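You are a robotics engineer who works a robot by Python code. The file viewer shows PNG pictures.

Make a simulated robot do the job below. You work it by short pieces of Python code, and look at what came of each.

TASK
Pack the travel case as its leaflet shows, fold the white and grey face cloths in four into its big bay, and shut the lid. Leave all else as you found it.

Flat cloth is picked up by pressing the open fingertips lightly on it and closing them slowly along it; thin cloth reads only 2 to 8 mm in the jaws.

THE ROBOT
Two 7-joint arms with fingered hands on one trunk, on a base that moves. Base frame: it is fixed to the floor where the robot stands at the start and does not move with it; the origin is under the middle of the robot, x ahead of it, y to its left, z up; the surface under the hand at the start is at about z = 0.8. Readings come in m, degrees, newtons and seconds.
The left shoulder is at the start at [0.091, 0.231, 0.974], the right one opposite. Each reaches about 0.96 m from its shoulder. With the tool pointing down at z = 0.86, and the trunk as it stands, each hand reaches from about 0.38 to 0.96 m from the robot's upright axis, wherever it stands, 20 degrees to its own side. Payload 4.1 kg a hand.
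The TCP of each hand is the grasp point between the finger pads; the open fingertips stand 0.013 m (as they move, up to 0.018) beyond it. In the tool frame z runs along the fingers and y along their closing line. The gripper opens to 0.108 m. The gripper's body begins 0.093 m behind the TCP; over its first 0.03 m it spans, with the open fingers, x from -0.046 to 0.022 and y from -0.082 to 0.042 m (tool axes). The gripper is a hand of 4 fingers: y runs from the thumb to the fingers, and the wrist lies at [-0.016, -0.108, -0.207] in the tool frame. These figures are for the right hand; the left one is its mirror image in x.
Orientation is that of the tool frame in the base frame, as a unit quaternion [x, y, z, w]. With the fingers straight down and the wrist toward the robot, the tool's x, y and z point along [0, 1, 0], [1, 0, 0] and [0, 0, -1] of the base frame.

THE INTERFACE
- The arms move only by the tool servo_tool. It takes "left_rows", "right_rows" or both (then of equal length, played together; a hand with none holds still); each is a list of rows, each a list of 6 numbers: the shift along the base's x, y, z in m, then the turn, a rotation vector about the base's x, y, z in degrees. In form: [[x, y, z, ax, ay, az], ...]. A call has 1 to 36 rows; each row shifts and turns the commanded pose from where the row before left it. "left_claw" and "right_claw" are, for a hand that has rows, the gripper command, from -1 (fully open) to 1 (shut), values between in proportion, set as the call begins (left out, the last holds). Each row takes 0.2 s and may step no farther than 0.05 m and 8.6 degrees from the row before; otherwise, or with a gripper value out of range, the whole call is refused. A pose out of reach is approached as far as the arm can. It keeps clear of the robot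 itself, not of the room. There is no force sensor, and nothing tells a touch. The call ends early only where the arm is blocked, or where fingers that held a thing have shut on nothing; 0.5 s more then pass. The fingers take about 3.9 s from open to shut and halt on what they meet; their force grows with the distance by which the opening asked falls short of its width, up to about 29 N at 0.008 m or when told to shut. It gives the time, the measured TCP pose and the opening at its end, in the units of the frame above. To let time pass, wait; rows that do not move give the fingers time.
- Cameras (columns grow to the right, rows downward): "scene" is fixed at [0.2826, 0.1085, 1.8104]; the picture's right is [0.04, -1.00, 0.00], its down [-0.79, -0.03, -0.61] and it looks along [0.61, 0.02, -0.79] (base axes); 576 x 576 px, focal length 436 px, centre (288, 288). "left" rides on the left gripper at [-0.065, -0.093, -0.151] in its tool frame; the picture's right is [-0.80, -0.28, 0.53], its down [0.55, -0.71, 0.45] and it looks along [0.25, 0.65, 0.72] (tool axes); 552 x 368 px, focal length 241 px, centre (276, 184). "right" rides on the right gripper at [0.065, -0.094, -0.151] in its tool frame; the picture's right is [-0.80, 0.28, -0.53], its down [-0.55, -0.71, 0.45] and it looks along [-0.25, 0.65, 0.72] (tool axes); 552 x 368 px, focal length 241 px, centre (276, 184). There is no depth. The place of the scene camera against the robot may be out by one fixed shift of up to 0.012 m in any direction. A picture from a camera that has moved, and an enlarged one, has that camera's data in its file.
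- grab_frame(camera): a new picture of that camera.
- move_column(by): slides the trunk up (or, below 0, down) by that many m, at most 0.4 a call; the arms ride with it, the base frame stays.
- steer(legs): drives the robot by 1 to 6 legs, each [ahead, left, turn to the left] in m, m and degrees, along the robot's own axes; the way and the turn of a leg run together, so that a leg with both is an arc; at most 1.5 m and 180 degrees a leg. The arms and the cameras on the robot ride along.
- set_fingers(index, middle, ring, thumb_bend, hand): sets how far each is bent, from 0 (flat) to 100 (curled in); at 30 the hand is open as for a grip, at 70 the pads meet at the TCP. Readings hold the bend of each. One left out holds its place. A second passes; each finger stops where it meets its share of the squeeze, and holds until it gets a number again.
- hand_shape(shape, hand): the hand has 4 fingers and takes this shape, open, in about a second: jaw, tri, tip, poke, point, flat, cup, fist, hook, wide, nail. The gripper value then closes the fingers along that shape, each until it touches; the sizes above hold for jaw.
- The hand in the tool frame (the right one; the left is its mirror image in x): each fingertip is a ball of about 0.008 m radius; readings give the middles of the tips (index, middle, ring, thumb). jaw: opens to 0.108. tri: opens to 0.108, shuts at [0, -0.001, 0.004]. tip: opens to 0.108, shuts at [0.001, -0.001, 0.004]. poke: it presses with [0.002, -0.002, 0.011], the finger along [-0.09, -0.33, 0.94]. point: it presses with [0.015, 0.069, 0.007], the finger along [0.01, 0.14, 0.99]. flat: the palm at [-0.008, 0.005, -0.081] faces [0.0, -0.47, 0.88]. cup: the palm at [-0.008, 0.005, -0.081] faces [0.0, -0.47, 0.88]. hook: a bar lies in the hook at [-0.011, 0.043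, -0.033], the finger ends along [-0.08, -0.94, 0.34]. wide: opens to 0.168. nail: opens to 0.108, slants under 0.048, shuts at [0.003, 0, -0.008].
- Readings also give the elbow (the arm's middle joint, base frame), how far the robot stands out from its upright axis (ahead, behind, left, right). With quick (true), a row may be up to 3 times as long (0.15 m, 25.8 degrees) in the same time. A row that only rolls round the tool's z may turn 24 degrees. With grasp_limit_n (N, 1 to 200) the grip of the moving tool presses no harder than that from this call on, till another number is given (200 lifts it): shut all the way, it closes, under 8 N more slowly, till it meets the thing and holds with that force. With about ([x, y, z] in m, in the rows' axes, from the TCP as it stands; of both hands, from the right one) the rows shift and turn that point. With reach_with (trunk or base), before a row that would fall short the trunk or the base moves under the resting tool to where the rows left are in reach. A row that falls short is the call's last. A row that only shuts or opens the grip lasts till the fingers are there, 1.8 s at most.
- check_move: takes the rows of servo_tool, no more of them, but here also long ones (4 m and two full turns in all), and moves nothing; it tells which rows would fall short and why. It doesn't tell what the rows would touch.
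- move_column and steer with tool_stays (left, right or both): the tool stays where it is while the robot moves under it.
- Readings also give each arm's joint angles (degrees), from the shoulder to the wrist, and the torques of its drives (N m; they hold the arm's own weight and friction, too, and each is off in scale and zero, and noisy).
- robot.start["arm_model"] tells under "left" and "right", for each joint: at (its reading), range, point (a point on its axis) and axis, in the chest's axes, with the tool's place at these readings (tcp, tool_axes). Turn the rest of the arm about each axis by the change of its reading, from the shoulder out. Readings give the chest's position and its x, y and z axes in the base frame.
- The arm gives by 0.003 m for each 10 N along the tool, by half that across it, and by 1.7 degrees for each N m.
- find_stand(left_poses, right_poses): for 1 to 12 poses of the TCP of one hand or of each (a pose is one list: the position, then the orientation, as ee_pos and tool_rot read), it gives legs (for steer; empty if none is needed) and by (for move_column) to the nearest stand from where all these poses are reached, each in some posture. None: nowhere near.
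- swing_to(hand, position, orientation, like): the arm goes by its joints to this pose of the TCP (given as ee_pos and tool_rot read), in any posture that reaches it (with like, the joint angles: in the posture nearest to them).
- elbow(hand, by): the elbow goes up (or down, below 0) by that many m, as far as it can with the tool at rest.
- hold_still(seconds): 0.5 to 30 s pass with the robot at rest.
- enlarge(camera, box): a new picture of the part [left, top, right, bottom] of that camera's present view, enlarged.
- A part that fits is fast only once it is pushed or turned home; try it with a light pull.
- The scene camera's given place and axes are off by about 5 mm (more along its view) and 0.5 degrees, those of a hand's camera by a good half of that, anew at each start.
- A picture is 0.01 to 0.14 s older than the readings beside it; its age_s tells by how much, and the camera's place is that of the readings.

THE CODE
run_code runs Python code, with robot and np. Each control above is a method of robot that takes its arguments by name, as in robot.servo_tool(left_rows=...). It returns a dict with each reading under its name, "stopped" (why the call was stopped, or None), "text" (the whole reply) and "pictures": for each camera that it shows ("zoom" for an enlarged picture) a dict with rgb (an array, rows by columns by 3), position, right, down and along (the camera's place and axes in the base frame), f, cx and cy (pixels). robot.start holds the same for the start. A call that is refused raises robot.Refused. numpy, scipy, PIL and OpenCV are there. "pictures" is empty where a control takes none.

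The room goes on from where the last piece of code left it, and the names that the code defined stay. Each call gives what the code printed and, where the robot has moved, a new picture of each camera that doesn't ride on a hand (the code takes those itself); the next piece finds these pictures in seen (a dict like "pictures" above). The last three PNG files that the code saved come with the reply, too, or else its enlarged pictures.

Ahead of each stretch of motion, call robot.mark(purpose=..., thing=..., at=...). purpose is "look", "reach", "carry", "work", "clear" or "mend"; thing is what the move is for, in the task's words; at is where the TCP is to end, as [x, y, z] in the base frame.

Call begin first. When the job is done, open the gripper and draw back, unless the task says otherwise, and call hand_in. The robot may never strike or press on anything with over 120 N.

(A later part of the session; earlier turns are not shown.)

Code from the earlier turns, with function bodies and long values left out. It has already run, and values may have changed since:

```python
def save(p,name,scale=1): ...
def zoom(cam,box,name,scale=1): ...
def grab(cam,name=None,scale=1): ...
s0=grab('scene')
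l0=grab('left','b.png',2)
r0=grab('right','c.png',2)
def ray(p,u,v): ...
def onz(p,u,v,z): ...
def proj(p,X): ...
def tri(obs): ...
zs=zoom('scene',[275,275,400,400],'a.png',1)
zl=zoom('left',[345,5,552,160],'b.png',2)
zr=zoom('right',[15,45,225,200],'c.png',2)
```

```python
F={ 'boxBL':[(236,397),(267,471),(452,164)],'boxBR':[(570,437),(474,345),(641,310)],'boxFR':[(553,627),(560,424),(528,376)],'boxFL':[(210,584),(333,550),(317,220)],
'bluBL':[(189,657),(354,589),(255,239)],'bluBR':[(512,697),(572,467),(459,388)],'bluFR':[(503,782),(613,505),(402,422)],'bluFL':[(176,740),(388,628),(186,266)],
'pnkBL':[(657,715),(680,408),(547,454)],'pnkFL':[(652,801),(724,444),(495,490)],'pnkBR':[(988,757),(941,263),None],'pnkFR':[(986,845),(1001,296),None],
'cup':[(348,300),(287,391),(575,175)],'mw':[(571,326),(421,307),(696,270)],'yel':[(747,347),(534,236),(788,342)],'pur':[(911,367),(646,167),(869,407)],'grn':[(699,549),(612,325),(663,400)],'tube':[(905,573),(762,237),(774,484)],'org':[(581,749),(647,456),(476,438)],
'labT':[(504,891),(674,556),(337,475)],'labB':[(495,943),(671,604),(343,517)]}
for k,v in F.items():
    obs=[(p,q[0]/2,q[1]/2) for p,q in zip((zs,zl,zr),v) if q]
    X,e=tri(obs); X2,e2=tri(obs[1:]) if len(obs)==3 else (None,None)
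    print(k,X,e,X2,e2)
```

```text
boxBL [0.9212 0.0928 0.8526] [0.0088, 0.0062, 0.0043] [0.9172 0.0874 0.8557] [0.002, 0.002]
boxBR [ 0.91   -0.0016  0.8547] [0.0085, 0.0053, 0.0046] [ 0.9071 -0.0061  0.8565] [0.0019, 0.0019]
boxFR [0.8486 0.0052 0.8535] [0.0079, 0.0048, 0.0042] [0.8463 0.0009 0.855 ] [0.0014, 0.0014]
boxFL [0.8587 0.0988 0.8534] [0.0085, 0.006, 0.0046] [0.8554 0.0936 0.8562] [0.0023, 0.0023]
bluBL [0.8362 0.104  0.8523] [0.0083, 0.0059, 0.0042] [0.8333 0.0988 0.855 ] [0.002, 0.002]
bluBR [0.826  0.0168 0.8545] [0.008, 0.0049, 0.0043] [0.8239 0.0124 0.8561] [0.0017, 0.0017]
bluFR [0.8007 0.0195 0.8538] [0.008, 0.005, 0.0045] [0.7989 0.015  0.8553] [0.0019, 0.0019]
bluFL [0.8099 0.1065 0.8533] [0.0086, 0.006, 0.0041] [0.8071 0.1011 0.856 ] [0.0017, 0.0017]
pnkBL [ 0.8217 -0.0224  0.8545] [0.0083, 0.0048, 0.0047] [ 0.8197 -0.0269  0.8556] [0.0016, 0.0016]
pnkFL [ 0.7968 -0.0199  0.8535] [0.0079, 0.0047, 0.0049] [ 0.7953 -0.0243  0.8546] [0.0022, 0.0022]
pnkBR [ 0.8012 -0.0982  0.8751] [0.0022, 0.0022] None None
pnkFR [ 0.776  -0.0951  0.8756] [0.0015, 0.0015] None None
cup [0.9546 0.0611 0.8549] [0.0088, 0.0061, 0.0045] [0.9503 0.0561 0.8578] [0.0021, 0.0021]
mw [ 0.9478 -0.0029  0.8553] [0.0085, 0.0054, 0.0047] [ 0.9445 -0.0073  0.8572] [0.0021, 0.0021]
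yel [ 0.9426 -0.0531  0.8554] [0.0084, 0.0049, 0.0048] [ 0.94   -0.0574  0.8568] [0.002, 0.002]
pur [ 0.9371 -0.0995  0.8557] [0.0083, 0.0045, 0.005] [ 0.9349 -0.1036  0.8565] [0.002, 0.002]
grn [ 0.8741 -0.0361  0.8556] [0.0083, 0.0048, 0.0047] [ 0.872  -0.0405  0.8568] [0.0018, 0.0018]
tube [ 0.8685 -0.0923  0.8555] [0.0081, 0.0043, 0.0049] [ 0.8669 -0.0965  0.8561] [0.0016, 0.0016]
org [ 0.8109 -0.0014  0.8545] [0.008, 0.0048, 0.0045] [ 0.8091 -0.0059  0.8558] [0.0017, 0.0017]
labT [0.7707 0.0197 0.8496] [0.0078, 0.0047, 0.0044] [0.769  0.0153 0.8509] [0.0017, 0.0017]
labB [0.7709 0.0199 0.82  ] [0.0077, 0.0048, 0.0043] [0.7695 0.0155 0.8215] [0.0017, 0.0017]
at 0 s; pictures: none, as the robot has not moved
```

```python
za=zoom('scene',[170,400,420,576],'a.png',2)
print({k:v for k,v in za.items() if k!='rgb'})
zb=zoom('scene',[200,190,420,410],'b.png',2)
print({k:v for k,v in zb.items() if k!='rgb'})
for n,(u,v,z) in dict(legfoot=(223,568,0),sidecorner=(207,502,0.8),sidecorner7=(207,502,0.7),bluelegfoot=(335,558,0),greenleg=(357,563,0),tablecorner=(386,528,0.8),tableedge=(207,501,0.8),tableedge2=(0,467,0.8),tube=(9,444,0.8),purple=(72,451,0.85),backedge=(160,271,0.8),backedge2=(390,298,0.8),leafl=(66,434,0.8),leafr=(172,315,0.8),wTR=(270,381,0.8),wBR=(245,497,0.8),wBL=(143,476,0.8)).items():
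    print(n,onz(s0,u,v,z))
```

```text
{'position': array([0.2826, 0.1085, 1.8104]), 'right': array([ 0.0405, -0.9992,  0.    ]), 'down': array([-0.7904, -0.032 , -0.6117]), 'along': array([ 0.6112,  0.0248, -0.7911]), 'f': 1005.2, 'cx': 271.9, 'cy': -87.6, 'age_s': 0.041}
{'position': array([0.2826, 0.1085, 1.8104]), 'right': array([ 0.0405, -0.9992,  0.    ]), 'down': array([-0.7904, -0.032 , -0.6117]), 'along': array([ 0.6112,  0.0248, -0.7911]), 'f': 1142.3, 'cx': 230.4, 'cy': 256.6, 'age_s': 0.041}
legfoot [0.4324 0.3427 0.    ]
sidecorner [0.4826 0.2887 0.8   ]
sidecorner7 [0.5024 0.3065 0.7   ]
bluelegfoot [ 0.4783 -0.0504  0.    ]
greenleg [ 0.4663 -0.1275  0.    ]
tablecorner [ 0.4488 -0.0862  0.8   ]
tableedge [0.4846 0.289  0.8   ]
tableedge2 [0.5349 0.7593 0.8   ]
tube [0.5855 0.7612 0.8   ]
purple [0.5613 0.5865 0.85  ]
backedge [1.1124 0.5288 0.8   ]
backedge2 [ 1.0388 -0.1545  0.8   ]
leafl [0.6135 0.6387 0.8   ]
leafr [0.9548 0.4601 0.8   ]
wTR [0.7662 0.1734 0.8   ]
wBR [0.4956 0.2091 0.8   ]
wBL [0.529  0.4372 0.8   ]
at 0 s; pictures: a.png, b.png
```

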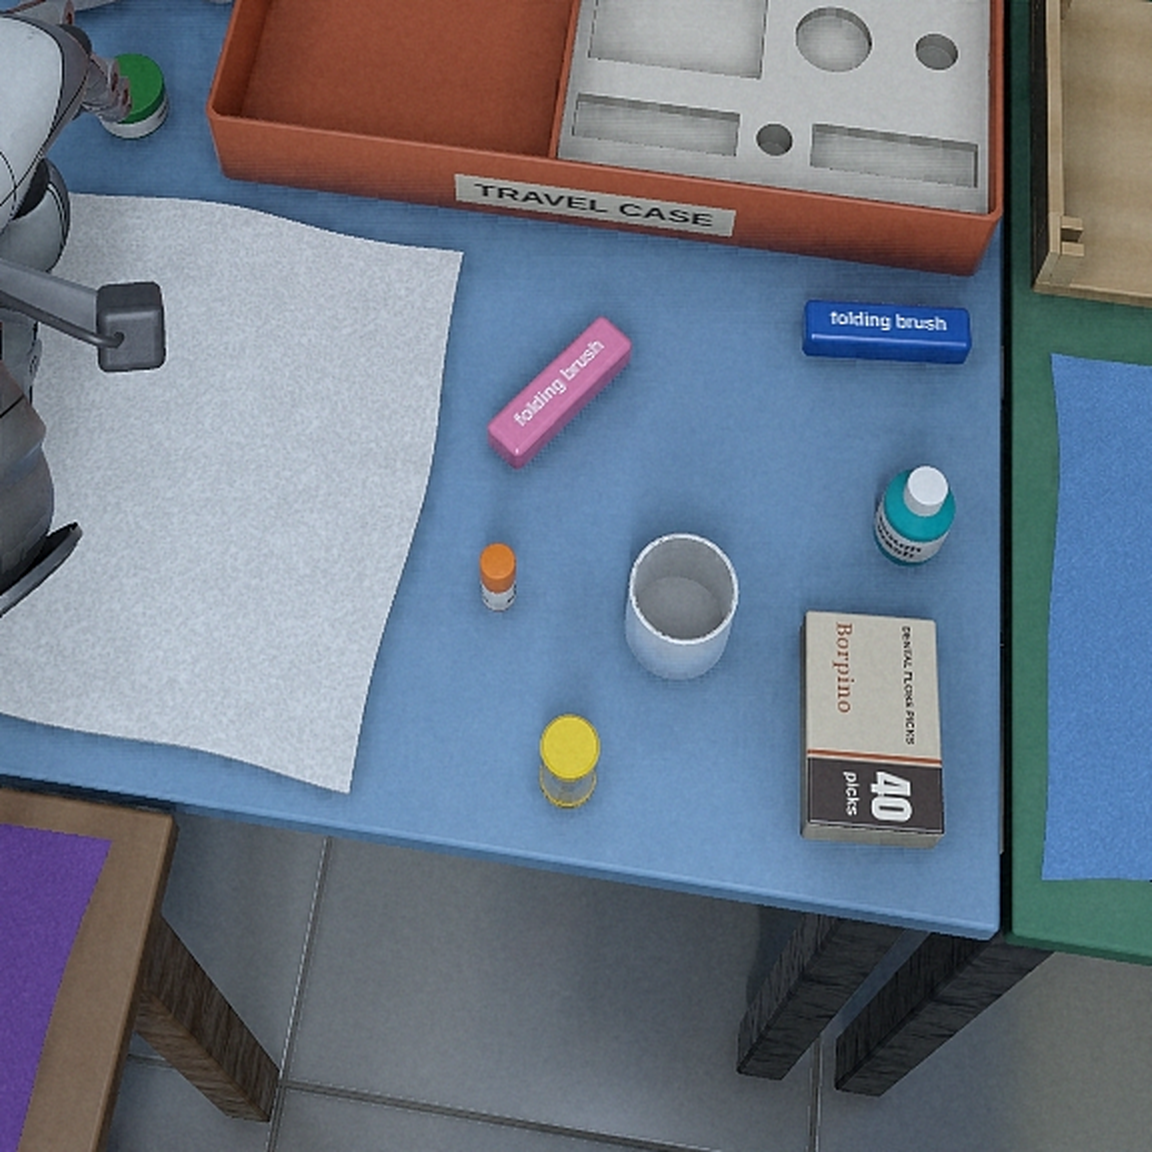

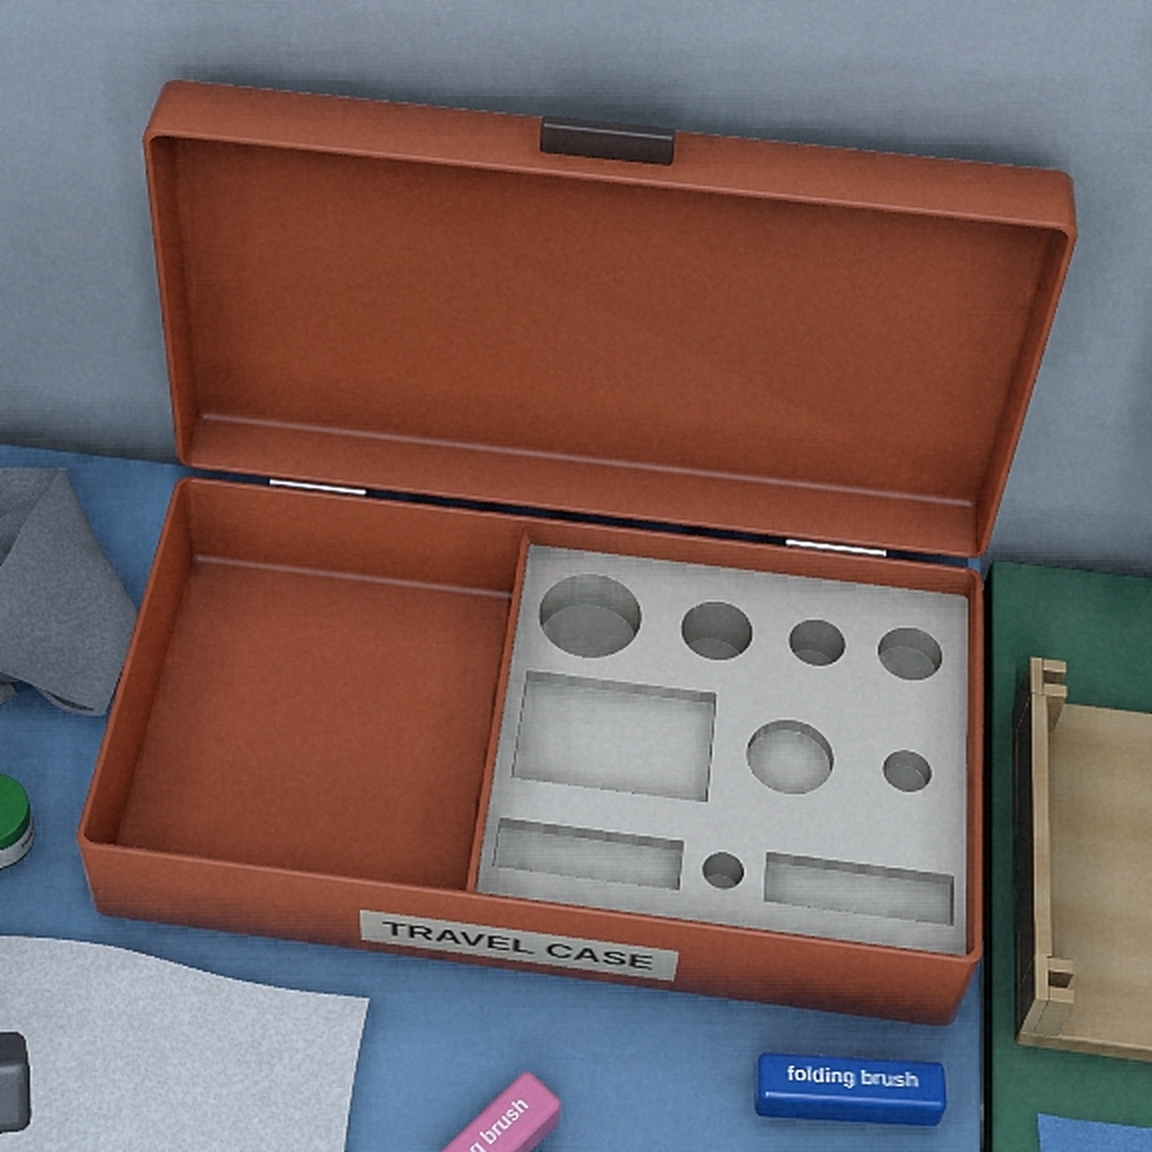

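```python
src=r'''
import numpy as np, cv2
from scipy.spatial.transform import Rotation as Rot
from scipy.optimize import least_squares
from scipy.ndimage import map_coordinates, gaussian_filter
from PIL import Image, ImageDraw
CAL={c:np.zeros(6) for c in ('scene','left','right')}
GRP={}
def cor(p,cal=None,g=None):
    cal=CAL[p['cam']] if cal is None else cal
    R=np.stack([p['right'],p['down'],p['along']],1).astype(float)
    U,_,V=np.linalg.svd(R);R=U@V
    R2=R@Rot.from_rotvec(cal[:3]).as_matrix(); o=np.array(p['position'])+R@cal[3:6]
    if g is None: g=GRP.get(p.get('grp'))
    if g is not None:
        R2=Rot.from_rotvec(g[:3]).as_matrix()@R2; o=o+g[3:]
    return o,R2
def rays(p,uv,oR=None):
    o,R=oR or cor(p); uv=np.asarray(uv,float)
    d=np.stack([(uv[...,0]-p['cx'])/p['f'],(uv[...,1]-p['cy'])/p['f'],np.ones(uv.shape[:-1])],-1)@R.T
    return o,d
def onz(p,uv,z,oR=None):
    o,d=rays(p,uv,oR); return o+d*((z-o[2])/d[...,2])[...,None]
def proj(p,X,oR=None):
    o,R=oR or cor(p); Y=(np.asarray(X,float)-o)@R
    return np.stack([p['cx']+p['f']*Y[...,0]/Y[...,2],p['cy']+p['f']*Y[...,1]/Y[...,2]],-1)
def tri(obs,s=1):
    A=np.zeros((3,3));b=np.zeros(3);L=[]
    for p,u,v in obs:
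        o,d=rays(p,[u/s,v/s]);d=d/np.linalg.norm(d);M=np.eye(3)-np.outer(d,d);A+=M;b+=M@o;L.append((o,M))
    X=np.linalg.solve(A,b)
    return X,[round(float(np.linalg.norm(M@(X-o)))*1000,1) for o,M in L]
def samp(img,uv):
    if img.ndim==2: return map_coordinates(img,[uv[...,1]-.5,uv[...,0]-.5],order=1,mode='nearest')
    return np.stack([samp(img[...,i],uv) for i in range(img.shape[2])],-1)
def find_edges(p,uv,nrm,w=4,pol=1,thr=3,sig=0.8,color=False):
    img=np.asarray(p['rgb'],float)
    img=gaussian_filter(img,(sig,sig,0))
    if not color: img=img.mean(2)
    t=np.arange(-w,w+.01,.25)
    tg=np.stack([-nrm[:,1],nrm[:,0]],1)
    prof=sum(samp(img,uv[:,None]+nrm[:,None]*t[None,:,None]+k*tg[:,None]) for k in (-1,0,1))/3
    g=np.gradient(prof,.25,axis=1)
    g=np.linalg.norm(g,axis=2)/1.7 if color else (g*pol if pol else abs(g))
    g=gaussian_filter(g,(0,1.5))
    i=g.argmax(1);n=np.arange(len(uv));ok=(i>0)&(i<len(t)-1)&(g[n,i]>thr)
    i=np.clip(i,1,len(t)-2);a,b,c=g[n,i-1],g[n,i],g[n,i+1]
    off=t[i]+.25*.5*(a-c)/np.minimum(a-2*b+c,-1e-9)
    H,W=img.shape[:2]
    ok&=(uv[:,0]>w)&(uv[:,0]<W-w)&(uv[:,1]>w)&(uv[:,1]<H-w)
    return uv+nrm*off[:,None],ok
def show(p,name,s=2,pts=(),lines=()):
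    im=Image.fromarray(np.asarray(p['rgb']).astype('uint8'));im=im.resize((int(im.width*s),int(im.height*s)),Image.LANCZOS);d=ImageDraw.Draw(im)
    for P,c in pts:
        for u,v in np.reshape(P,(-1,2))*s: d.ellipse([u-1.5,v-1.5,u+1,v+1],fill=c)
    for P,c in lines: d.line([tuple(q) for q in np.asarray(P)*s-.5],fill=c,width=1)
    im.save(name)
'''
open('lib.py','w').write(src); exec(src)
GID=[0]
def tag(p,cam):
    p=dict(p);p['cam']=cam;p['grp']=None if cam=='scene' else (cam,GID[0]);return p
def zoom(cam,box,name=None,scale=2):
    p=tag(robot.enlarge(camera=cam,box=[float(b) for b in box])['pictures']['zoom'],cam)
    if name: save(p,name,scale)
    return p
def grab(cam,name=None,scale=2):
    p=tag(robot.grab_frame(camera=cam)['pictures'][cam],cam)
    if name: save(p,name,scale)
    return p
s0,zs,za,zb=[tag(p,'scene') for p in (s0,zs,za,zb)];l0,zl=[tag(p,'left') for p in (l0,zl)];r0,zr=[tag(p,'right') for p in (r0,zr)]
# point BA first
names=[k for k in F if F[k][2]]
X0=np.array([tri([(p,*q) for p,q in zip((zs,zl,zr),F[k])],2)[0] for k in names])
SIG={'scene':np.r_[[np.radians(.35)]*3,.007,.007,.009],'left':np.r_[[np.radians(.2)]*3,.002,.002,.003],'right':np.r_[[np.radians(.2)]*3,.002,.002,.003]}
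def res(x):
    r=[];X=x[18:].reshape(-1,3)
    for i,p in enumerate((zs,zl,zr)):
        c=x[6*i:6*i+6];r.append(c/SIG[p['cam']])
        r.append(((proj(p,X,cor(p,c))-np.array([F[k][i] for k in names])/2)/.6).ravel())
    r.append((X[:-2,2]-X[:-2,2].mean())/.0002)
    return np.concatenate(r)
o=least_squares(res,np.r_[np.zeros(18),X0.ravel()],x_scale=.001)
for i,c in enumerate(CAL): CAL[c]=o.x[6*i:6*i+6];print(c,np.degrees(CAL[c][:3]),CAL[c][3:]*1000)
P0=dict(zip(names,o.x[18:].reshape(-1,3)));print(P0,o.cost)
```

```text
scene [-0.0179  0.4037 -0.033 ] [4.2153 3.8804 5.1753]
left [-0.3381 -0.0087  0.0096] [-0.3252  0.6788 -0.1588]
right [-0.0509  0.0988  0.1149] [ 0.6108 -0.4288  0.1288]
{'boxBL': array([0.9208, 0.0888, 0.851 ]), 'boxBR': array([ 0.911 , -0.0056,  0.851 ]), 'boxFR': array([0.8488, 0.0013, 0.851 ]), 'boxFL': array([0.8587, 0.095 , 0.8511]), 'bluBL': array([0.8356, 0.1001, 0.851 ]), 'bluBR': array([0.8266, 0.0129, 0.8511]), 'bluFR': array([0.8009, 0.0157, 0.851 ]), 'bluFL': array([0.8098, 0.1028, 0.8511]), 'pnkBL': array([ 0.8224, -0.0264,  0.851 ]), 'pnkFL': array([ 0.797 , -0.0237,  0.8509]), 'cup': array([0.9557, 0.0572, 0.8511]), 'mw': array([ 0.9492, -0.007 ,  0.8511]), 'yel': array([ 0.9441, -0.0574,  0.851 ]), 'pur': array([ 0.939, -0.104,  0.851]), 'grn': array([ 0.8755, -0.0403,  0.8511]), 'tube': array([ 0.87  , -0.0967,  0.851 ]), 'org': array([ 0.8115, -0.0054,  0.8511]), 'labT': array([0.7709, 0.0159, 0.8468]), 'labB': array([0.7711, 0.016 , 0.8169])} 16.668783574605484
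at 0 s; pictures: none, as the robot has not moved
```

```python
zl2=zoom('left',[420,160,552,290],'a.png')
zr2=zoom('right',[0,170,150,320],'b.png')
zi=zoom('scene',[260,380,400,520])
for p in (zl2,zr2): print({k:v for k,v in p.items() if k in('f','cx','cy')})
T=lambda *o:print(tri(o,2))
print('lidTL');T((zb,144,137),(l0,463,95))
print('lidTR');T((zb,1077,233),(r0,521,92))
print('rimFL');T((zb,82,840),(l0,628,378))
print('rimBL');T((zb,180,480),(l0,580,246))
print('rimFR');T((zb,976,960),(zr,664,660),(zl,1104,275))
print('rimBR');T((zb,980,572),(zr,978,380),(zl,660,45))
print('hinge');T((zb,787,542),(zr,823,246),(zl,428,183));T((zb,885,553),(zr,909,312),(zl,540,111));T((zb,270,481),(l0,608,226));T((zb,365,492),(l0,643,203))
print('cloth corner');T((zb,369,998),(l0,786,364));T((za,350,793),(l0,981,686))
print('divider');T((zb,526,531),(zr,575,66),(zl,169,376))
```

```text
{'f': 682.1, 'cx': -229.3, 'cy': 67.9}
{'f': 591.1, 'cx': 677.1, 'cy': 34.3}
lidTL
(array([1.0352, 0.2691, 1.0975]), [0.4, 0.4])
lidTR
(array([ 1.0057, -0.1459,  1.0857]), [1.2, 1.2])
rimFL
(array([0.8064, 0.2949, 0.8683]), [0.4, 0.4])
rimBL
(array([1.0107, 0.2692, 0.8814]), [1.3, 1.3])
rimFR
(array([ 0.762 , -0.1155,  0.8683]), [0.9, 0.3, 0.6])
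rimBR
(array([ 0.9759, -0.1382,  0.8714]), [0.9, 0.7, 0.9])
hinge
(array([ 0.9911, -0.0423,  0.8719]), [0.2, 0.6, 0.6])
(array([ 0.9864, -0.092 ,  0.872 ]), [0.4, 0.6, 0.3])
(array([1.02  , 0.2255, 0.872 ]), [0.2, 0.2])
(array([1.0144, 0.1754, 0.8723]), [0.0, 0.0])
cloth corner
(array([0.7626, 0.1596, 0.8035]), [0.2, 0.2])
(array([0.4916, 0.1955, 0.8029]), [0.7, 0.7])
divider
(array([0.9995, 0.0911, 0.8647]), [1.1, 0.7, 0.5])
at 0 s; pictures: a.png, b.png
```

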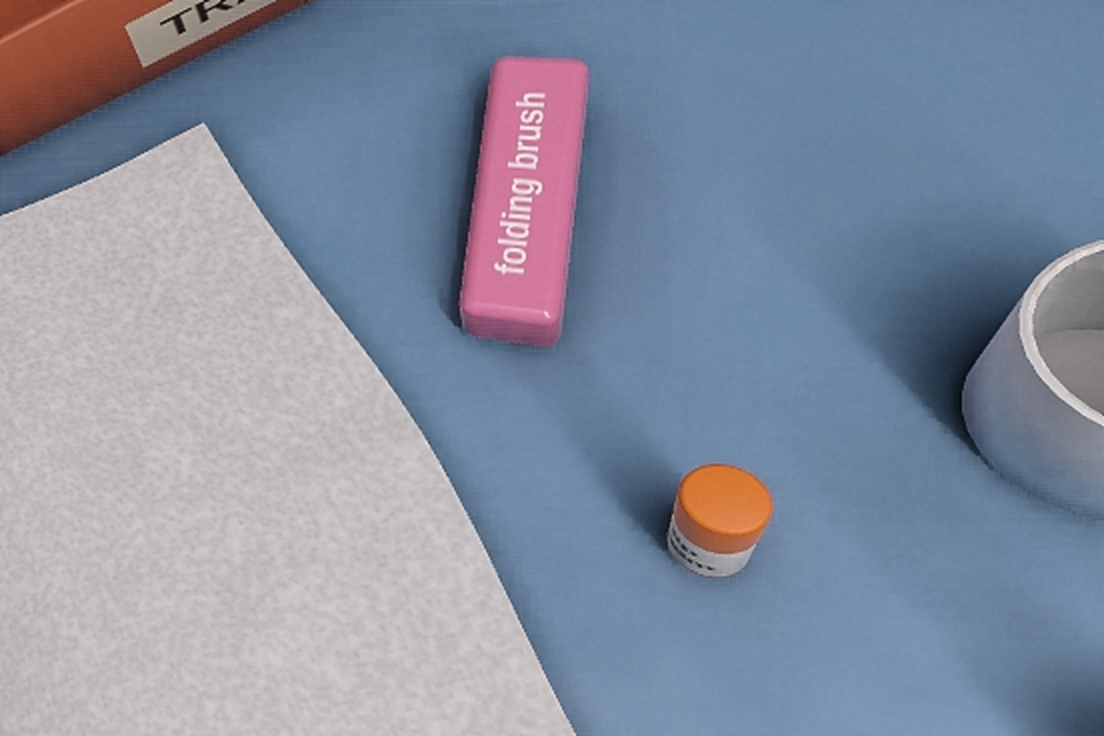

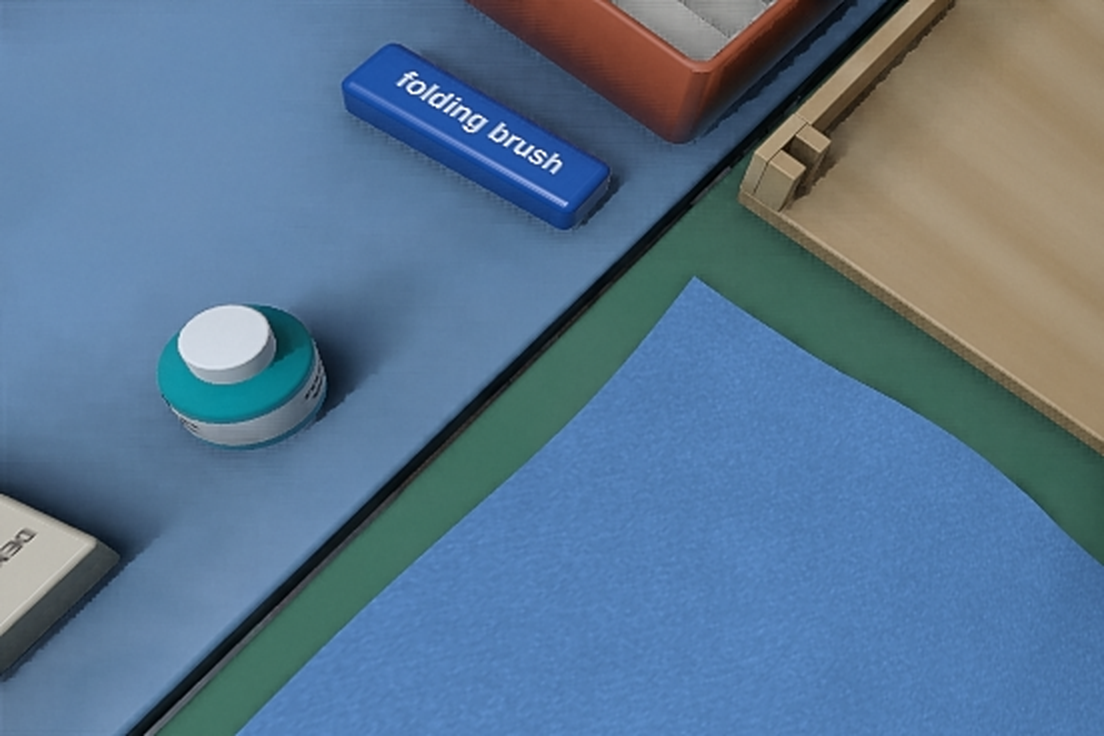

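```python
print('orange top');T((zi,148,557),(zl2,726,498))
print('mw cap top');T((zi,916,423),(zr2,225,337))
print('pink f');T((zi,186,308),(zl2,510,272))
print('blue corner');T((zi,712,157),(zr2,350,85));T((zi,982,170),(zr2,566,205))
print('box corner');T((zi,929,663),(zr2,98,539))
ZT=0.801
def circ(P):
    P=np.asarray(P)[:,:2];A=np.c_[2*P,np.ones(len(P))];s=np.linalg.lstsq(A,(P**2).sum(1),rcond=None)[0];return s[:2],np.sqrt(s[2]+s[:2]@s[:2])
def cyl(p,top,bot,zt=None):
    top=np.array(top)/2;bot=np.array(bot)/2
    def r(x):
        A=onz(p,top,x[3]);B=onz(p,bot,ZT)
        return np.r_[np.linalg.norm(A[:,:2]-x[:2],axis=1)-x[2],np.linalg.norm(B[:,:2]-x[:2],axis=1)-x[2]]
    c,rr=circ(onz(p,top,ZT+.05));o=least_squares(r,np.r_[c,rr,ZT+.05],x_scale=.001);return o.x
print('cup',cyl(zi,[(383,607),(480,507),(578,607),(481,706)],[(472,770)]))
print('yel',cyl(zi,[(224,888),(277,831),(330,888),(277,946)],[(273,999)]))
print('org',cyl(zi,[(116,557),(148,526),(180,557),(148,590)],[(149,648)]))
print('mw bottom',circ(onz(zi,np.array([(820,505),(835,549),(882,569),(930,548),(850,561)])/2,ZT)))
print('box',onz(zi,np.array([(692,1050),(929,1069)])/2,ZT), onz(zi,np.array([(699,646),(929,663),(946,1045),(706,1024)])/2,0.83))
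qd=[0.70711,0.70711,0,0]
print(robot.find_stand(left_poses=[[0.939,-0.104,0.89]+qd,[0.58,0.75,0.86]+qd,[0.55,0.3,0.81]+qd],right_poses=[[0.956,0.057,0.88]+qd,[0.51,0.08,0.85]+qd,[0.5,0.2,0.81]+qd])['text'])
```

```text
orange top
(array([0.5833, 0.1313, 0.8534]), [0.1, 0.1])
mw cap top
(array([ 0.6207, -0.0691,  0.8692]), [0.2, 0.2])
pink f
(array([0.6616, 0.1249, 0.8247]), [0.0, 0.0])
blue corner
(array([ 0.7122, -0.0247,  0.8246]), [0.1, 0.1])
(array([ 0.7118, -0.1027,  0.8228]), [0.4, 0.4])
box corner
(array([ 0.5703, -0.0739,  0.8337]), [0.1, 0.1])
cup [0.5726 0.045  0.025  0.8597]
yel [0.5029 0.0953 0.0131 0.8589]
org [0.5841 0.1313 0.0083 0.8508]
mw bottom (array([ 0.6203, -0.0693]), np.float64(0.016342003527796765))
box [[ 0.4819 -0.0118  0.801 ]
 [ 0.4798 -0.0718  0.801 ]] [[ 0.5733 -0.0144  0.83  ]
 [ 0.5713 -0.0747  0.83  ]
 [ 0.4797 -0.0713  0.83  ]
 [ 0.4822 -0.0122  0.83  ]]
legs: [[0.15, 0.0, 0.0]]
by: 0.1
at 0 s; pictures: scene
```

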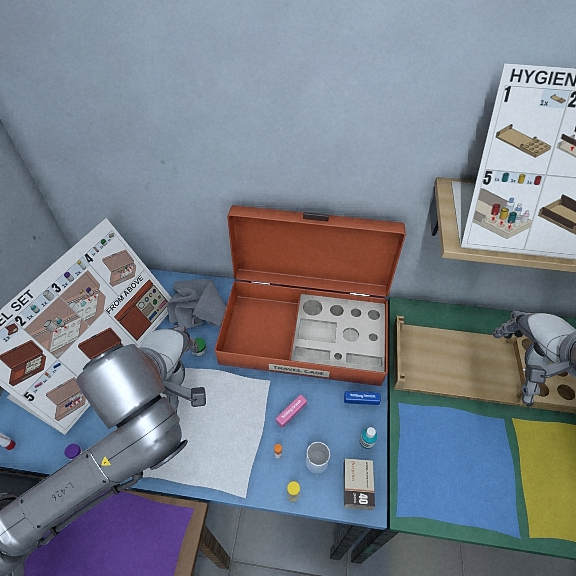

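```python
print('shelf');T((s0,885,503),(r0,565,8));T((s0,884,515),(r0,549,38));T((s0,922,494),(r0,621,40))
print('leaflet');T((s0,131,868),(l0,464,713));T((s0,343,628),(l0,511,385))
print('legs',onz(za,np.array([(738,1073),(783,1079),(835,1090),(880,1095),(228,1117),(270,1122),(280,1073)])/2,0))
print('side',onz(za,np.array([(172,815),(97,1150)])/2,0.78))
AM=robot.start['arm_model']
def fk(h,q):
    m=AM[h];R=np.eye(3);t=np.zeros(3);pts=[]
    for i in range(7):
        p=np.array(m['point'][i]);pts.append(R@p+t)
        Ri=Rot.from_rotvec(np.array(m['axis'][i])*np.radians(q[i]-m['at'][i])).as_matrix()
        t=t+R@(p-Ri@p);R=R@Ri
    return R@np.array(m['tcp'])+t,R@np.array(m['tool_axes']).T,np.array(pts)
RD=np.array([[0,1,0],[1,0,0],[0,0,-1.]]).T
def RT(yaw=0,pitch=0,roll=0):
    # yaw about z; pitch>0: fingers point away (along tool y); roll about the closing line (>0: fingers point to the left)
    return Rot.from_euler('z',yaw,degrees=True).as_matrix()@Rot.from_euler('x',roll,degrees=True).as_matrix()@Rot.from_euler('y',-pitch,degrees=True).as_matrix()@RD
def ik(h,P,R,chest,q0=None):
    m=AM[h];rg=np.array(m['range']);mid=rg.mean(1);hw=(rg[:,1]-rg[:,0])/2
    q0=np.array(m['at']) if q0 is None else q0
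    def r(q):
        p,Rq,_=fk(h,q);return np.r_[(p+chest-P)*1000,Rot.from_matrix(Rq@R.T).as_rotvec()*200,((q-mid)/hw)**3*1.5]
    o=least_squares(r,np.clip(q0,rg[:,0]+.1,rg[:,1]-.1),bounds=(rg[:,0],rg[:,1]))
    return o.x,np.abs(o.fun[:6]).max(),fk(h,o.x)[2][3]+chest
tests=[('right',[.956,.057,.885],-6),('right',[.62,-.07,.85],0),('right',[.503,.095,.85],10),('right',[.53,-.04,.825],90),('right',[.68,.1,.82],40),('right',[.81,-.07,.865],-6),('right',[.52,.2,.81],0),('left',[.939,-.104,.885],-6),('left',[.58,.75,.85],30),('left',[.56,.57,.85],0),('left',[.54,.43,.81],0),('left',[.98,.38,.83],0)]
for bx,up in ((.13,.1),(.13,.2),(.13,.28)):
    print(bx,up)
    for h,P,y in tests:
        q,e,el=ik(h,np.array(P),RT(y),np.array([bx+.004,0,.948+up]));print(' ',h,P,y,q.round(0),round(e,1),el.round(2))
```

```text
shelf
(array([ 0.8345, -0.1631,  1.2157]), [1.6, 1.6])
(array([ 0.8314, -0.1646,  1.2018]), [0.5, 0.5])
(array([ 0.8407, -0.1952,  1.2214]), [0.4, 0.4])
leaflet
(array([0.6094, 0.6192, 0.8071]), [0.8, 0.8])
(array([0.9322, 0.441 , 0.8286]), [5.0, 5.0])
legs [[ 0.4739 -0.0484  0.    ]
 [ 0.4712 -0.0827  0.    ]
 [ 0.4655 -0.1222  0.    ]
 [ 0.4635 -0.1563  0.    ]
 [ 0.431   0.3383  0.    ]
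 [ 0.429   0.3062  0.    ]
 [ 0.4608  0.3023 -0.    ]]
side [[0.4842 0.2789 0.78  ]
 [0.353  0.2913 0.78  ]]
0.13 0.1
  right [0.956, 0.057, 0.885] -6 [ 100.   14.  -90.   32.  -98.   62. -131.] 0.0 [ 0.6  -0.16  1.12]
  right [0.62, -0.07, 0.85] 0 [ 107.   50.  -96.  127. -117.   73.  -73.] 0.0 [ 0.55 -0.37  1.22]
  right [0.503, 0.095, 0.85] 10 [ 122.   19.  -95.  123. -109.   73.  -54.] 0.0 [ 0.54 -0.15  1.27]
  right [0.53, -0.04, 0.825] 90 [ 131.   39. -135.  126. -133.  -10. -121.] 0.0 [ 0.5  -0.28  1.33]
  right [0.68, 0.1, 0.82] 40 [ 101.   33.  -94.  100. -111.   47. -119.] 0.0 [ 0.59 -0.28  1.16]
  right [0.81, -0.07, 0.865] -6 [ 101.   45.  -94.   90. -110.   65. -100.] 0.0 [ 0.57 -0.36  1.18]
  right [0.52, 0.2, 0.81] 0 [ 122.    2.  -96.   99. -102.   74.  -53.] 0.0 [ 0.53 -0.05  1.22]
  left [0.939, -0.104, 0.885] -6 [ 93.  14. -80.  59.  63. -66.  65.] 0.0 [0.6  0.18 1.08]
  left [0.58, 0.75, 0.85] 30 [ 31. 119. -67. 105.  78. -23.  51.] 0.0 [0.2  0.59 1.21]
  left [0.56, 0.57, 0.85] 0 [ 34. 126. -70. 130.  67. -14.  44.] 0.0 [0.16 0.57 1.24]
  left [0.54, 0.43, 0.81] 0 [ -5. 128. -43. 139.  -4. -21. 120.] 0.0 [0.23 0.55 1.27]
  left [0.98, 0.38, 0.83] 0 [ 69.  52. -61.  65.  65. -57.  31.] 0.0 [0.53 0.45 1.02]
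0.13 0.2
  right [0.956, 0.057, 0.885] -6 [  92.   11.  -91.   29. -102.   56. -128.] 0.0 [ 0.6  -0.16  1.16]
  right [0.62, -0.07, 0.85] 0 [  96.   43. -101.  125. -131.   74.  -66.] 0.0 [ 0.58 -0.35  1.24]
  right [0.503, 0.095, 0.85] 10 [ 114.    9. -103.  120. -121.   74.  -45.] 0.0 [ 0.57 -0.11  1.29]
  right [0.53, -0.04, 0.825] 90 [ 111.   40. -128.  121. -132.    1. -135.] 0.0 [ 0.57 -0.32  1.32]
  right [0.68, 0.1, 0.82] 40 [  92.   28.  -97.   97. -124.   45. -113.] 0.0 [ 0.6  -0.27  1.19]
  right [0.81, -0.07, 0.865] -6 [  93.   41.  -97.   89. -119.   61.  -93.] 0.0 [ 0.58 -0.35  1.22]
  right [0.52, 0.2, 0.81] 0 [ 110.   -5. -101.   95. -114.   76.  -49.] 0.0 [ 0.54 -0.03  1.23]
  left [0.939, -0.104, 0.885] -6 [ 84.  10. -79.  55.  53. -62.  66.] 0.0 [0.6  0.17 1.11]
  left [0.58, 0.75, 0.85] 30 [  8. 110. -56.  99.  47. -14.  79.] 0.0 [0.22 0.61 1.26]
  left [0.56, 0.57, 0.85] 0 [ 31. 115. -83. 116.  -5.  -5. 106.] 0.0 [0.2  0.6  1.28]
  left [0.54, 0.43, 0.81] 0 [  0. 104. -51. 136.   3. -35.  96.] 0.0 [0.22 0.62 1.22]
  left [0.98, 0.38, 0.83] 0 [ 60.  45. -55.  59.  57. -52.  28.] 0.0 [0.53 0.43 1.05]
0.13 0.28
  right [0.956, 0.057, 0.885] -6 [  85.    4.  -89.   20. -106.   50. -130.] 0.0 [ 0.59 -0.13  1.19]
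  right [0.62, -0.07, 0.85] 0 [  87.   38. -104.  121. -141.   75.  -63.] 0.0 [ 0.59 -0.34  1.26]
  right [0.503, 0.095, 0.85] 10 [ 103.    4. -108.  116. -131.   77.  -43.] 0.0 [ 0.58 -0.1   1.29]
  right [0.53, -0.04, 0.825] 90 [  96.   38. -124.  115. -135.    6. -141.] 0.0 [ 0.59 -0.33  1.31]
  right [0.68, 0.1, 0.82] 40 [  83.   24.  -97.   92. -133.   44. -112.] 0.0 [ 0.6  -0.26  1.21]
  right [0.81, -0.07, 0.865] -6 [  87.   36.  -99.   85. -126.   58.  -89.] 0.0 [ 0.59 -0.33  1.25]
  right [0.52, 0.2, 0.81] 0 [  96.   -9. -104.   90. -125.   79.  -50.] 0.0 [ 0.55 -0.04  1.22]
  left [0.939, -0.104, 0.885] -6 [ 77.   5. -81.  47.  48. -56.  65.] 0.0 [0.58 0.15 1.14]
  left [0.58, 0.75, 0.85] 30 [ -4.  98. -44.  92.  38. -17.  80.] 0.0 [0.22 0.62 1.26]
  left [0.56, 0.57, 0.85] 0 [-15. 102. -38. 110.  -1. -10.  97.] 0.0 [0.2  0.62 1.28]
  left [0.54, 0.43, 0.81] 0 [  3.  92. -59. 128.  -5. -36.  96.] 0.0 [0.22 0.62 1.22]
  left [0.98, 0.38, 0.83] 0 [ 55.  37. -50.  48.  53. -46.  22.] 0.0 [0.53 0.4  1.09]
at 0 s; pictures: none, as the robot has not moved
```

```python
for h in ('left','right'):
    q=None
    for bx,up in ((0,0),(0,.15),(.07,.15),(.13,.15)):
        q,e,el=ik(h,np.array(robot.start[h+'_ee_pos']),RT(0),np.array([bx+.004,0,.948+up]),q);print(h,bx,up,q.round(0),round(e,1),el.round(2))
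print(robot.check_move(right_rows=[[0,0.19,-0.2,0,0,0]])['text'])
```

```text
left 0 0 [120.  79. -80. 104.  98. -85.  52.] 0.0 [0.26 0.51 1.18]
left 0 0.15 [101.  85. -76. 122.  84. -75.  63.] 0.0 [0.26 0.55 1.26]
left 0.07 0.15 [ 99.  92. -71. 134.  87. -78.  68.] 0.0 [0.29 0.57 1.26]
left 0.13 0.15 [ 87.  97. -50. 143.  91. -83.  71.] 0.0 [0.32 0.58 1.24]
right 0 0 [ 123.   69.  -84.   69.  -80.   87. -153.] 0.0 [ 0.3  -0.46  1.2 ]
right 0 0.15 [ 109.   76.  -82.   90.  -88.   75. -141.] 0.0 [ 0.3  -0.51  1.29]
right 0.07 0.15 [ 110.   83.  -80.  103.  -87.   78. -135.] 0.0 [ 0.33 -0.53  1.29]
right 0.13 0.15 [ 111.   89.  -77.  113.  -85.   81. -130.] 0.0 [ 0.36 -0.55  1.29]
every row is in reach
right fingertips at the last pose, as now bent (base frame): [[0.702, -0.063, 0.951], [0.703, -0.082, 0.951], [0.703, -0.1, 0.955], [0.58, -0.079, 0.954]]
at 0 s; pictures: scene
```

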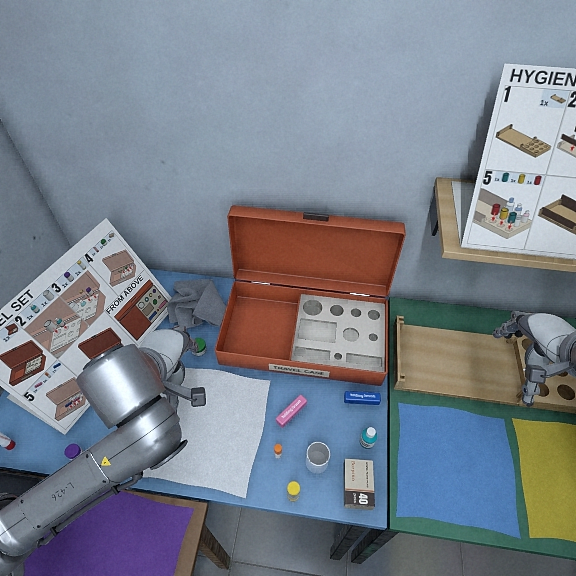

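```python
INS=[zoom('scene',[289,285,389,385]),zoom('left',[350,15,545,145]),zoom('right',[30,55,215,185])]
zit=[zoom('scene',[262,385,358,481]),zoom('scene',[300,380,396,476]),zoom('scene',[280,420,376,516])]
ST=robot.start
def upd(r,quiet=False):
    global ST
    ST=r;GID[0]+=1
    if r['stopped']: print('STOPPED:',r['stopped'])
    return r
def rep(h):
    R=Rot.from_quat(ST[h+'_tool_rot']).as_matrix()
    print(h,'t',ST['time'],np.array(ST[h+'_ee_pos']),'rv',np.degrees(Rot.from_matrix(R@RD.T).as_rotvec()).round(1),'w',ST[h+'_grip_width'],ST[h+'_shape'],'bend',ST[h+'_bend'],'q',ST[h+'_joint angles'],'el',ST[h+'_elbow'])
robot.mark(purpose='reach',thing='mouthwash bottle (take a stand that reaches the travel case)',at=[0.642,-0.262,1.155])
r=upd(robot.move_column(by=0.15,tool_stays='both'));rep('left');rep('right')
r=upd(robot.steer(legs=[[0.13,0,0]],tool_stays='right'));print(r['text'])
print(r['pictures'].keys())
```

```text
left t 2.7 [0.6087 0.291  1.1222] rv [0.  0.2 0. ] w 0.1078 jaw bend [30.0, 30.0, 30.0, 30.0] q [88.4, 82.4, -59.0, 122.1, 81.9, -82.4, 62.3] el [0.277, 0.551, 1.227]
right t 2.7 [ 0.6422 -0.2621  1.1536] rv [0.  0.2 0. ] w 0.1078 jaw bend [30.0, 30.0, 30.0, 30.0] q [87.3, 69.9, -45.8, 90.0, -101.5, 92.5, -142.2] el [0.343, -0.508, 1.212]
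time: 6.0
left_ee_pos: [0.7341, 0.2888, 1.1236]
left_tool_rot: [0.708, 0.707, -0.001, -0.001]
left_grip_width: 0.1078
left_shape: jaw
left_bend: [30.0, 30.0, 30.0, 30.0]
left_fingertips: [[-0.0094, 0.0609, 0.0039], [0.01, 0.0616, 0.0038], [0.0274, 0.0618, -0.0006], [0.007, -0.0608, 0.0019]]
left_joint angles: [88.5, 82.4, -58.9, 122.0, 82.0, -82.4, 62.2]
left_joint torques: [17.77, 3.36, 8.08, -3.59, -1.73, 0.47, 0.01]
left_elbow: [0.404, 0.55, 1.227]
right_ee_pos: [0.6356, -0.2642, 1.1554]
right_tool_rot: [0.708, 0.706, -0.001, -0.001]
right_grip_width: 0.1078
right_shape: jaw
right_bend: [30.0, 30.0, 30.0, 30.0]
right_fingertips: [[0.0084, 0.0614, 0.0038], [-0.0096, 0.062, 0.0036], [-0.0285, 0.062, -0.0004], [-0.0067, -0.061, 0.0023]]
right_joint angles: [85.2, 81.9, -39.8, 112.0, -91.8, 96.6, -129.5]
right_joint torques: [15.09, 5.35, 6.23, -7.83, 0.41, -0.25, -0.06]
right_elbow: [0.399, -0.554, 1.224]
trunk travel left (down, up): [-0.604, 0.336]
robot x, y, heading: [0.1273, 0.002, -0.3]
stands out: [0.69, 0.29, 0.62, 0.63]
chest position: [0.1289, -0.0003, 1.0967]
chest axes: [[1.0, -0.0033, -0.0031], [0.0033, 1.0, 0.0], [0.0031, 0.0, 1.0]]
dict_keys([])
at 6 s; pictures: scene, 029_zoom.png, 030_zoom.png, 031_zoom.png
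```

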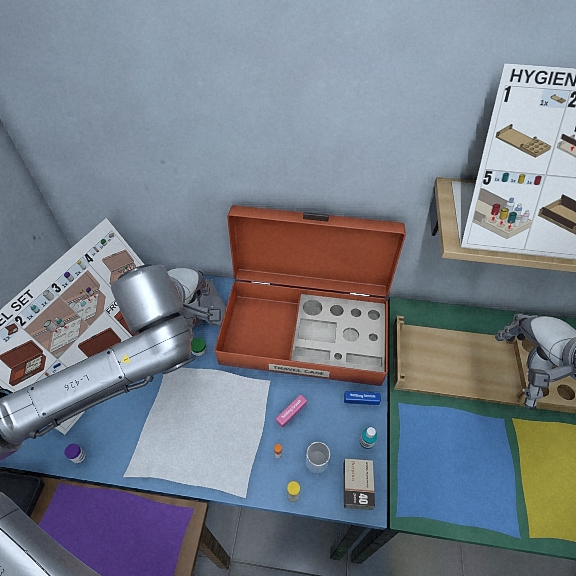

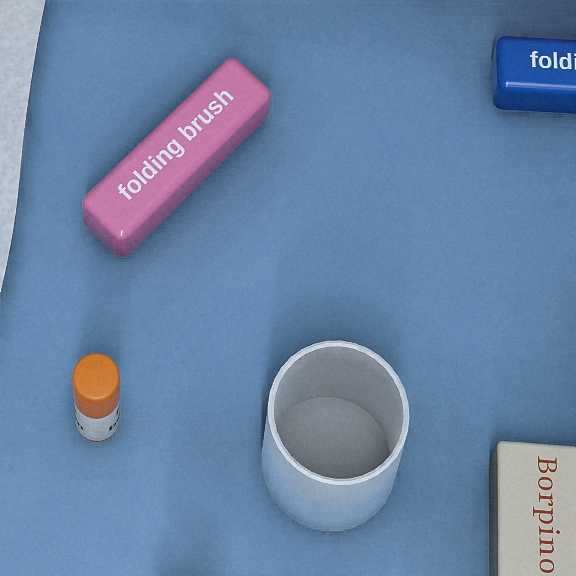

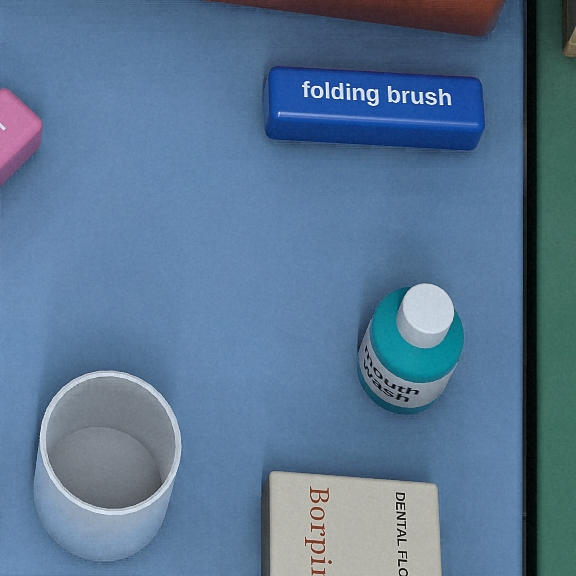

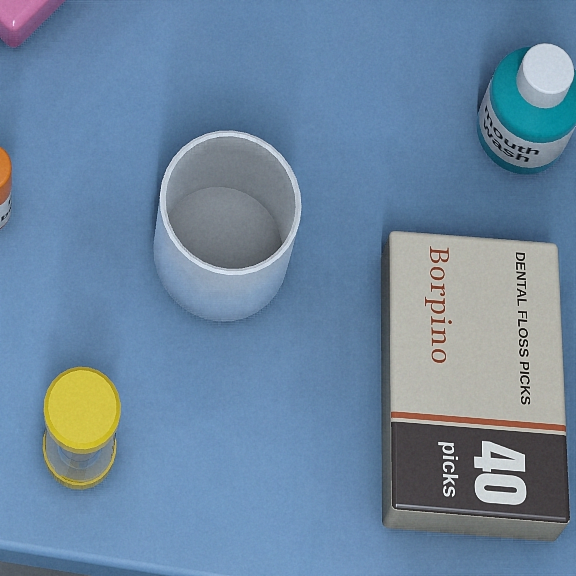

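```python
src2=r'''
CN=['cup','mw','yel','pur','grn','tube','org'];RN=['box','blu','pnk']
def unpack(m):
    return m[0],m[1],m[2:23].reshape(7,3),m[23:35].reshape(3,4)
def axes(psi): return np.array([np.cos(psi),np.sin(psi)]),np.array([-np.sin(psi),np.cos(psi)])
def model_pts(m,skip=()):
    psi,zt,C,Q=unpack(m);U,V=axes(psi);P=[];N=[];ID=[]
    for i,(x,y,r) in enumerate(C):
        if CN[i] in skip: continue
        for a in np.linspace(0,2*np.pi,40,endpoint=False):
            n=np.array([np.cos(a),np.sin(a)]);P.append(np.r_[np.array([x,y])+r*n,zt]);N.append(n);ID.append((i,0))
    for i,(x,y,hu,hv) in enumerate(Q):
        if RN[i] in skip: continue
        for k,(n,t,hn,ht) in enumerate(((U,V,hu,hv),(-U,V,hu,hv),(V,U,hv,hu),(-V,U,hv,hu))):
            for s in np.linspace(-ht+.003,ht-.003,int(ht/.002)):
                P.append(np.r_[np.array([x,y])+hn*n+s*t,zt]);N.append(n);ID.append((7+i,k))
    return np.array(P),np.c_[np.array(N),np.zeros(len(N))],np.array(ID)
def detect(p,skip=(),w=4,thr=3,mask=None):
    P,N,ID=model_pts(MOD,skip);uv=proj(p,P)
    tg=proj(p,P+np.cross([0,0,1],N)*1e-4)-uv;tg/=np.linalg.norm(tg,axis=1)[:,None]
    n=np.stack([-tg[:,1],tg[:,0]],1);dn=proj(p,P+N*1e-4)-uv;sc=(n*dn).sum(1);n*=np.sign(sc)[:,None]
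    e,ok=find_edges(p,uv,n,w=w,pol=1,thr=thr)
    img=np.asarray(p['rgb'],float);c1=samp(img,e+3*n);c2=samp(img,e-3*n)
    ok&=(np.ptp(c1,axis=1)<32)&(np.ptp(c2,axis=1)<32)&(c1.mean(1)>95)
    if mask is not None: ok&=mask(e)
    p['E']=(e[ok],ID[ok],abs(sc[ok])/1e-4)
    return ok.sum()
def edge_res(p,m,oR):
    psi,zt,C,Q=unpack(m);U,V=axes(psi);e,ID,sc=p['E'];X=onz(p,e,zt,oR)[:,:2];r=np.zeros(len(e))
    c=ID[:,0]<7;r[c]=np.linalg.norm(X[c]-C[ID[c,0],:2],axis=1)-C[ID[c,0],2]
    q=Q[ID[~c,0]-7];k=ID[~c,1];n=np.array([U,-U,V,-V])[k];r[~c]=((X[~c]-q[:,:2])*n).sum(1)-np.where(k<2,q[:,2],q[:,3])
    return r*sc
PTS=[]   # list of [ (pic,u,v), ...] in the picture's own pixels
def BA(verbose=True):
    global MOD
    pics=[p for p in INS if 'E' in p]
    gs=sorted({p['grp'] for p in pics+[o[0] for t in PTS for o in t] if p['grp']});gi={g:i for i,g in enumerate(gs)};ci={c:i for i,c in enumerate(CAL)}
    n0=18+35;n1=n0+6*len(gs)
    x0=np.concatenate([np.concatenate(list(CAL.values())),MOD]+[GRP.get(g,np.zeros(6)) for g in gs]+[tri(t)[0] for t in PTS])
    def oR(p,x): 
        g=np.zeros(6) if not p['grp'] else x[n0+6*gi[p['grp']]:n0+6*gi[p['grp']]+6]
        return cor(p,x[6*ci[p['cam']]:6*ci[p['cam']]+6],g)
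    def res(x):
        r=[x[6*i:6*i+6]/SIG[c] for c,i in ci.items()]
        for g,i in gi.items(): r.append(x[n0+6*i:n0+6*i+6]/(np.r_[[np.radians(.06)]*3,[.0005]*3]*(2 if g[1]==0 else 1)))
        for p in pics:
            e=edge_res(p,x[18:53],oR(p,x))/.4
            r.append(np.sign(e)*np.sqrt(np.log1p(e*e))*.5)
        for j,t in enumerate(PTS):
            for p,u,v in t: r.append((proj(p,x[n1+3*j:n1+3*j+3],oR(p,x))-[u,v])/.7)
        return np.concatenate(r)
    o=least_squares(res,x0,x_scale=.001,max_nfev=25)
    x=o.x
    for c,i in ci.items(): CAL[c]=x[6*i:6*i+6]
    MOD=x[18:53]
    for g,i in gi.items(): GRP[g]=x[n0+6*i:n0+6*i+6]
    sd=np.sqrt(np.diag(np.linalg.pinv(o.jac.T@o.jac)))
    if verbose:
        for c,i in ci.items(): print(c,np.degrees(CAL[c][:3]).round(2),(CAL[c][3:]*1000).round(1),'sd',(sd[6*i+3:6*i+6]*1000).round(1))
        print('grp',{g[0][0]+str(g[1]):(np.degrees(GRP[g][:3]).round(2).tolist(),(GRP[g][3:]*1000).round(1).tolist()) for g in gs[-8:] if 1})
        print('med',[round(float(np.median(abs(edge_res(p,MOD,cor(p))))),2) for p in pics])
        psi,zt,C,Q=unpack(MOD);print('psi',np.degrees(psi).round(2),'zt',zt.round(4),'sd',(sd[19:22]*1000).round(1))
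        print({n:C[i].round(4).tolist() for i,n in enumerate(CN)},{n:Q[i].round(4).tolist() for i,n in enumerate(RN)})
def hole(n):
    psi,zt,C,Q=unpack(MOD)
    return np.r_[C[CN.index(n),:2] if n in CN else Q[RN.index(n),:2],zt]
def overlay(p,name,s=2):
    P,N,ID=model_pts(MOD);show(p,name,s,pts=[(proj(p,P),'red')]+([(p['E'][0],'lime')] if 'E' in p else []))
'''
open('lib2.py','w').write(src2);exec(src2)
rr=dict(cup=.026,mw=.018,yel=.014,pur=.016,grn=.021,tube=.0118,org=.0097)
MOD=np.r_[np.radians(-6.1),.851,np.concatenate([np.r_[P0[n][:2],rr[n]] for n in CN]),
 np.mean([P0['box'+k][:2] for k in('BL','BR','FR','FL')],0),.0312,.0473,np.mean([P0['blu'+k][:2] for k in('BL','BR','FR','FL')],0),.013,.0438,
 (P0['pnkBL'][:2]+P0['pnkFL'][:2])/2-.0438*np.array([.106,.994]),.013,.0438]
def zoom_on(cam,X,pad=6,name=None,scale=2):
    p=grab(cam);uv=proj(p,X);H,W=p['rgb'].shape[:2]
    lo=np.clip(uv.min(0)-pad,0,[W,H]);hi=np.clip(uv.max(0)+pad,0,[W,H])
    return zoom(cam,[lo[0],lo[1],hi[0],hi[1]],name,scale)
INS+=[zoom_on('left',model_pts(MOD)[0]),zoom_on('right',model_pts(MOD)[0])]
print([detect(p,w=6) for p in INS]);BA(False);print([detect(p,w=3) for p in INS]);BA()
overlay(INS[0],'a.png');overlay(INS[3],'b.png')
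```

```text
[np.int64(464), np.int64(451), np.int64(458), np.int64(399), np.int64(458)]
[np.int64(468), np.int64(456), np.int64(462), np.int64(407), np.int64(462)]
scene [ 0.19  0.49 -0.08] [2.6 7.  4.7] sd [2.5 2.3 3.5]
left [-0.33  0.08 -0.03] [-0.9  0.2 -0.1] sd [1.7 1.6 2.2]
right [0.1  0.12 0.15] [0.6 0.2 0.5] sd [1.7 1.6 2.1]
grp {'l0': ([0.02, 0.02, 0.01], [0.5, 0.0, 0.1]), 'l2': ([-0.0, 0.02, 0.01], [-0.1, 0.0, 0.0]), 'r0': ([-0.01, -0.01, 0.01], [0.0, -0.0, 0.0]), 'r2': ([0.01, -0.01, -0.01], [0.0, -0.0, -0.0])}
med [0.11, 0.08, 0.07, 0.06, 0.06]
psi -6.02 zt 0.8519 sd [3.3 3.2 1.7]
{'cup': [0.9568, 0.0573, 0.026], 'mw': [0.9501, -0.0071, 0.0181], 'yel': [0.9447, -0.0576, 0.0141], 'pur': [0.9398, -0.1041, 0.0161], 'grn': [0.8764, -0.0404, 0.0211], 'tube': [0.8705, -0.0968, 0.0117], 'org': [0.8121, -0.0056, 0.0097]} {'box': [0.8854, 0.0448, 0.0316, 0.0476], 'blu': [0.8187, 0.0578, 0.0133, 0.0441], 'pnk': [0.8053, -0.0689, 0.0133, 0.0441]}
at 6 s; pictures: a.png, b.png
```

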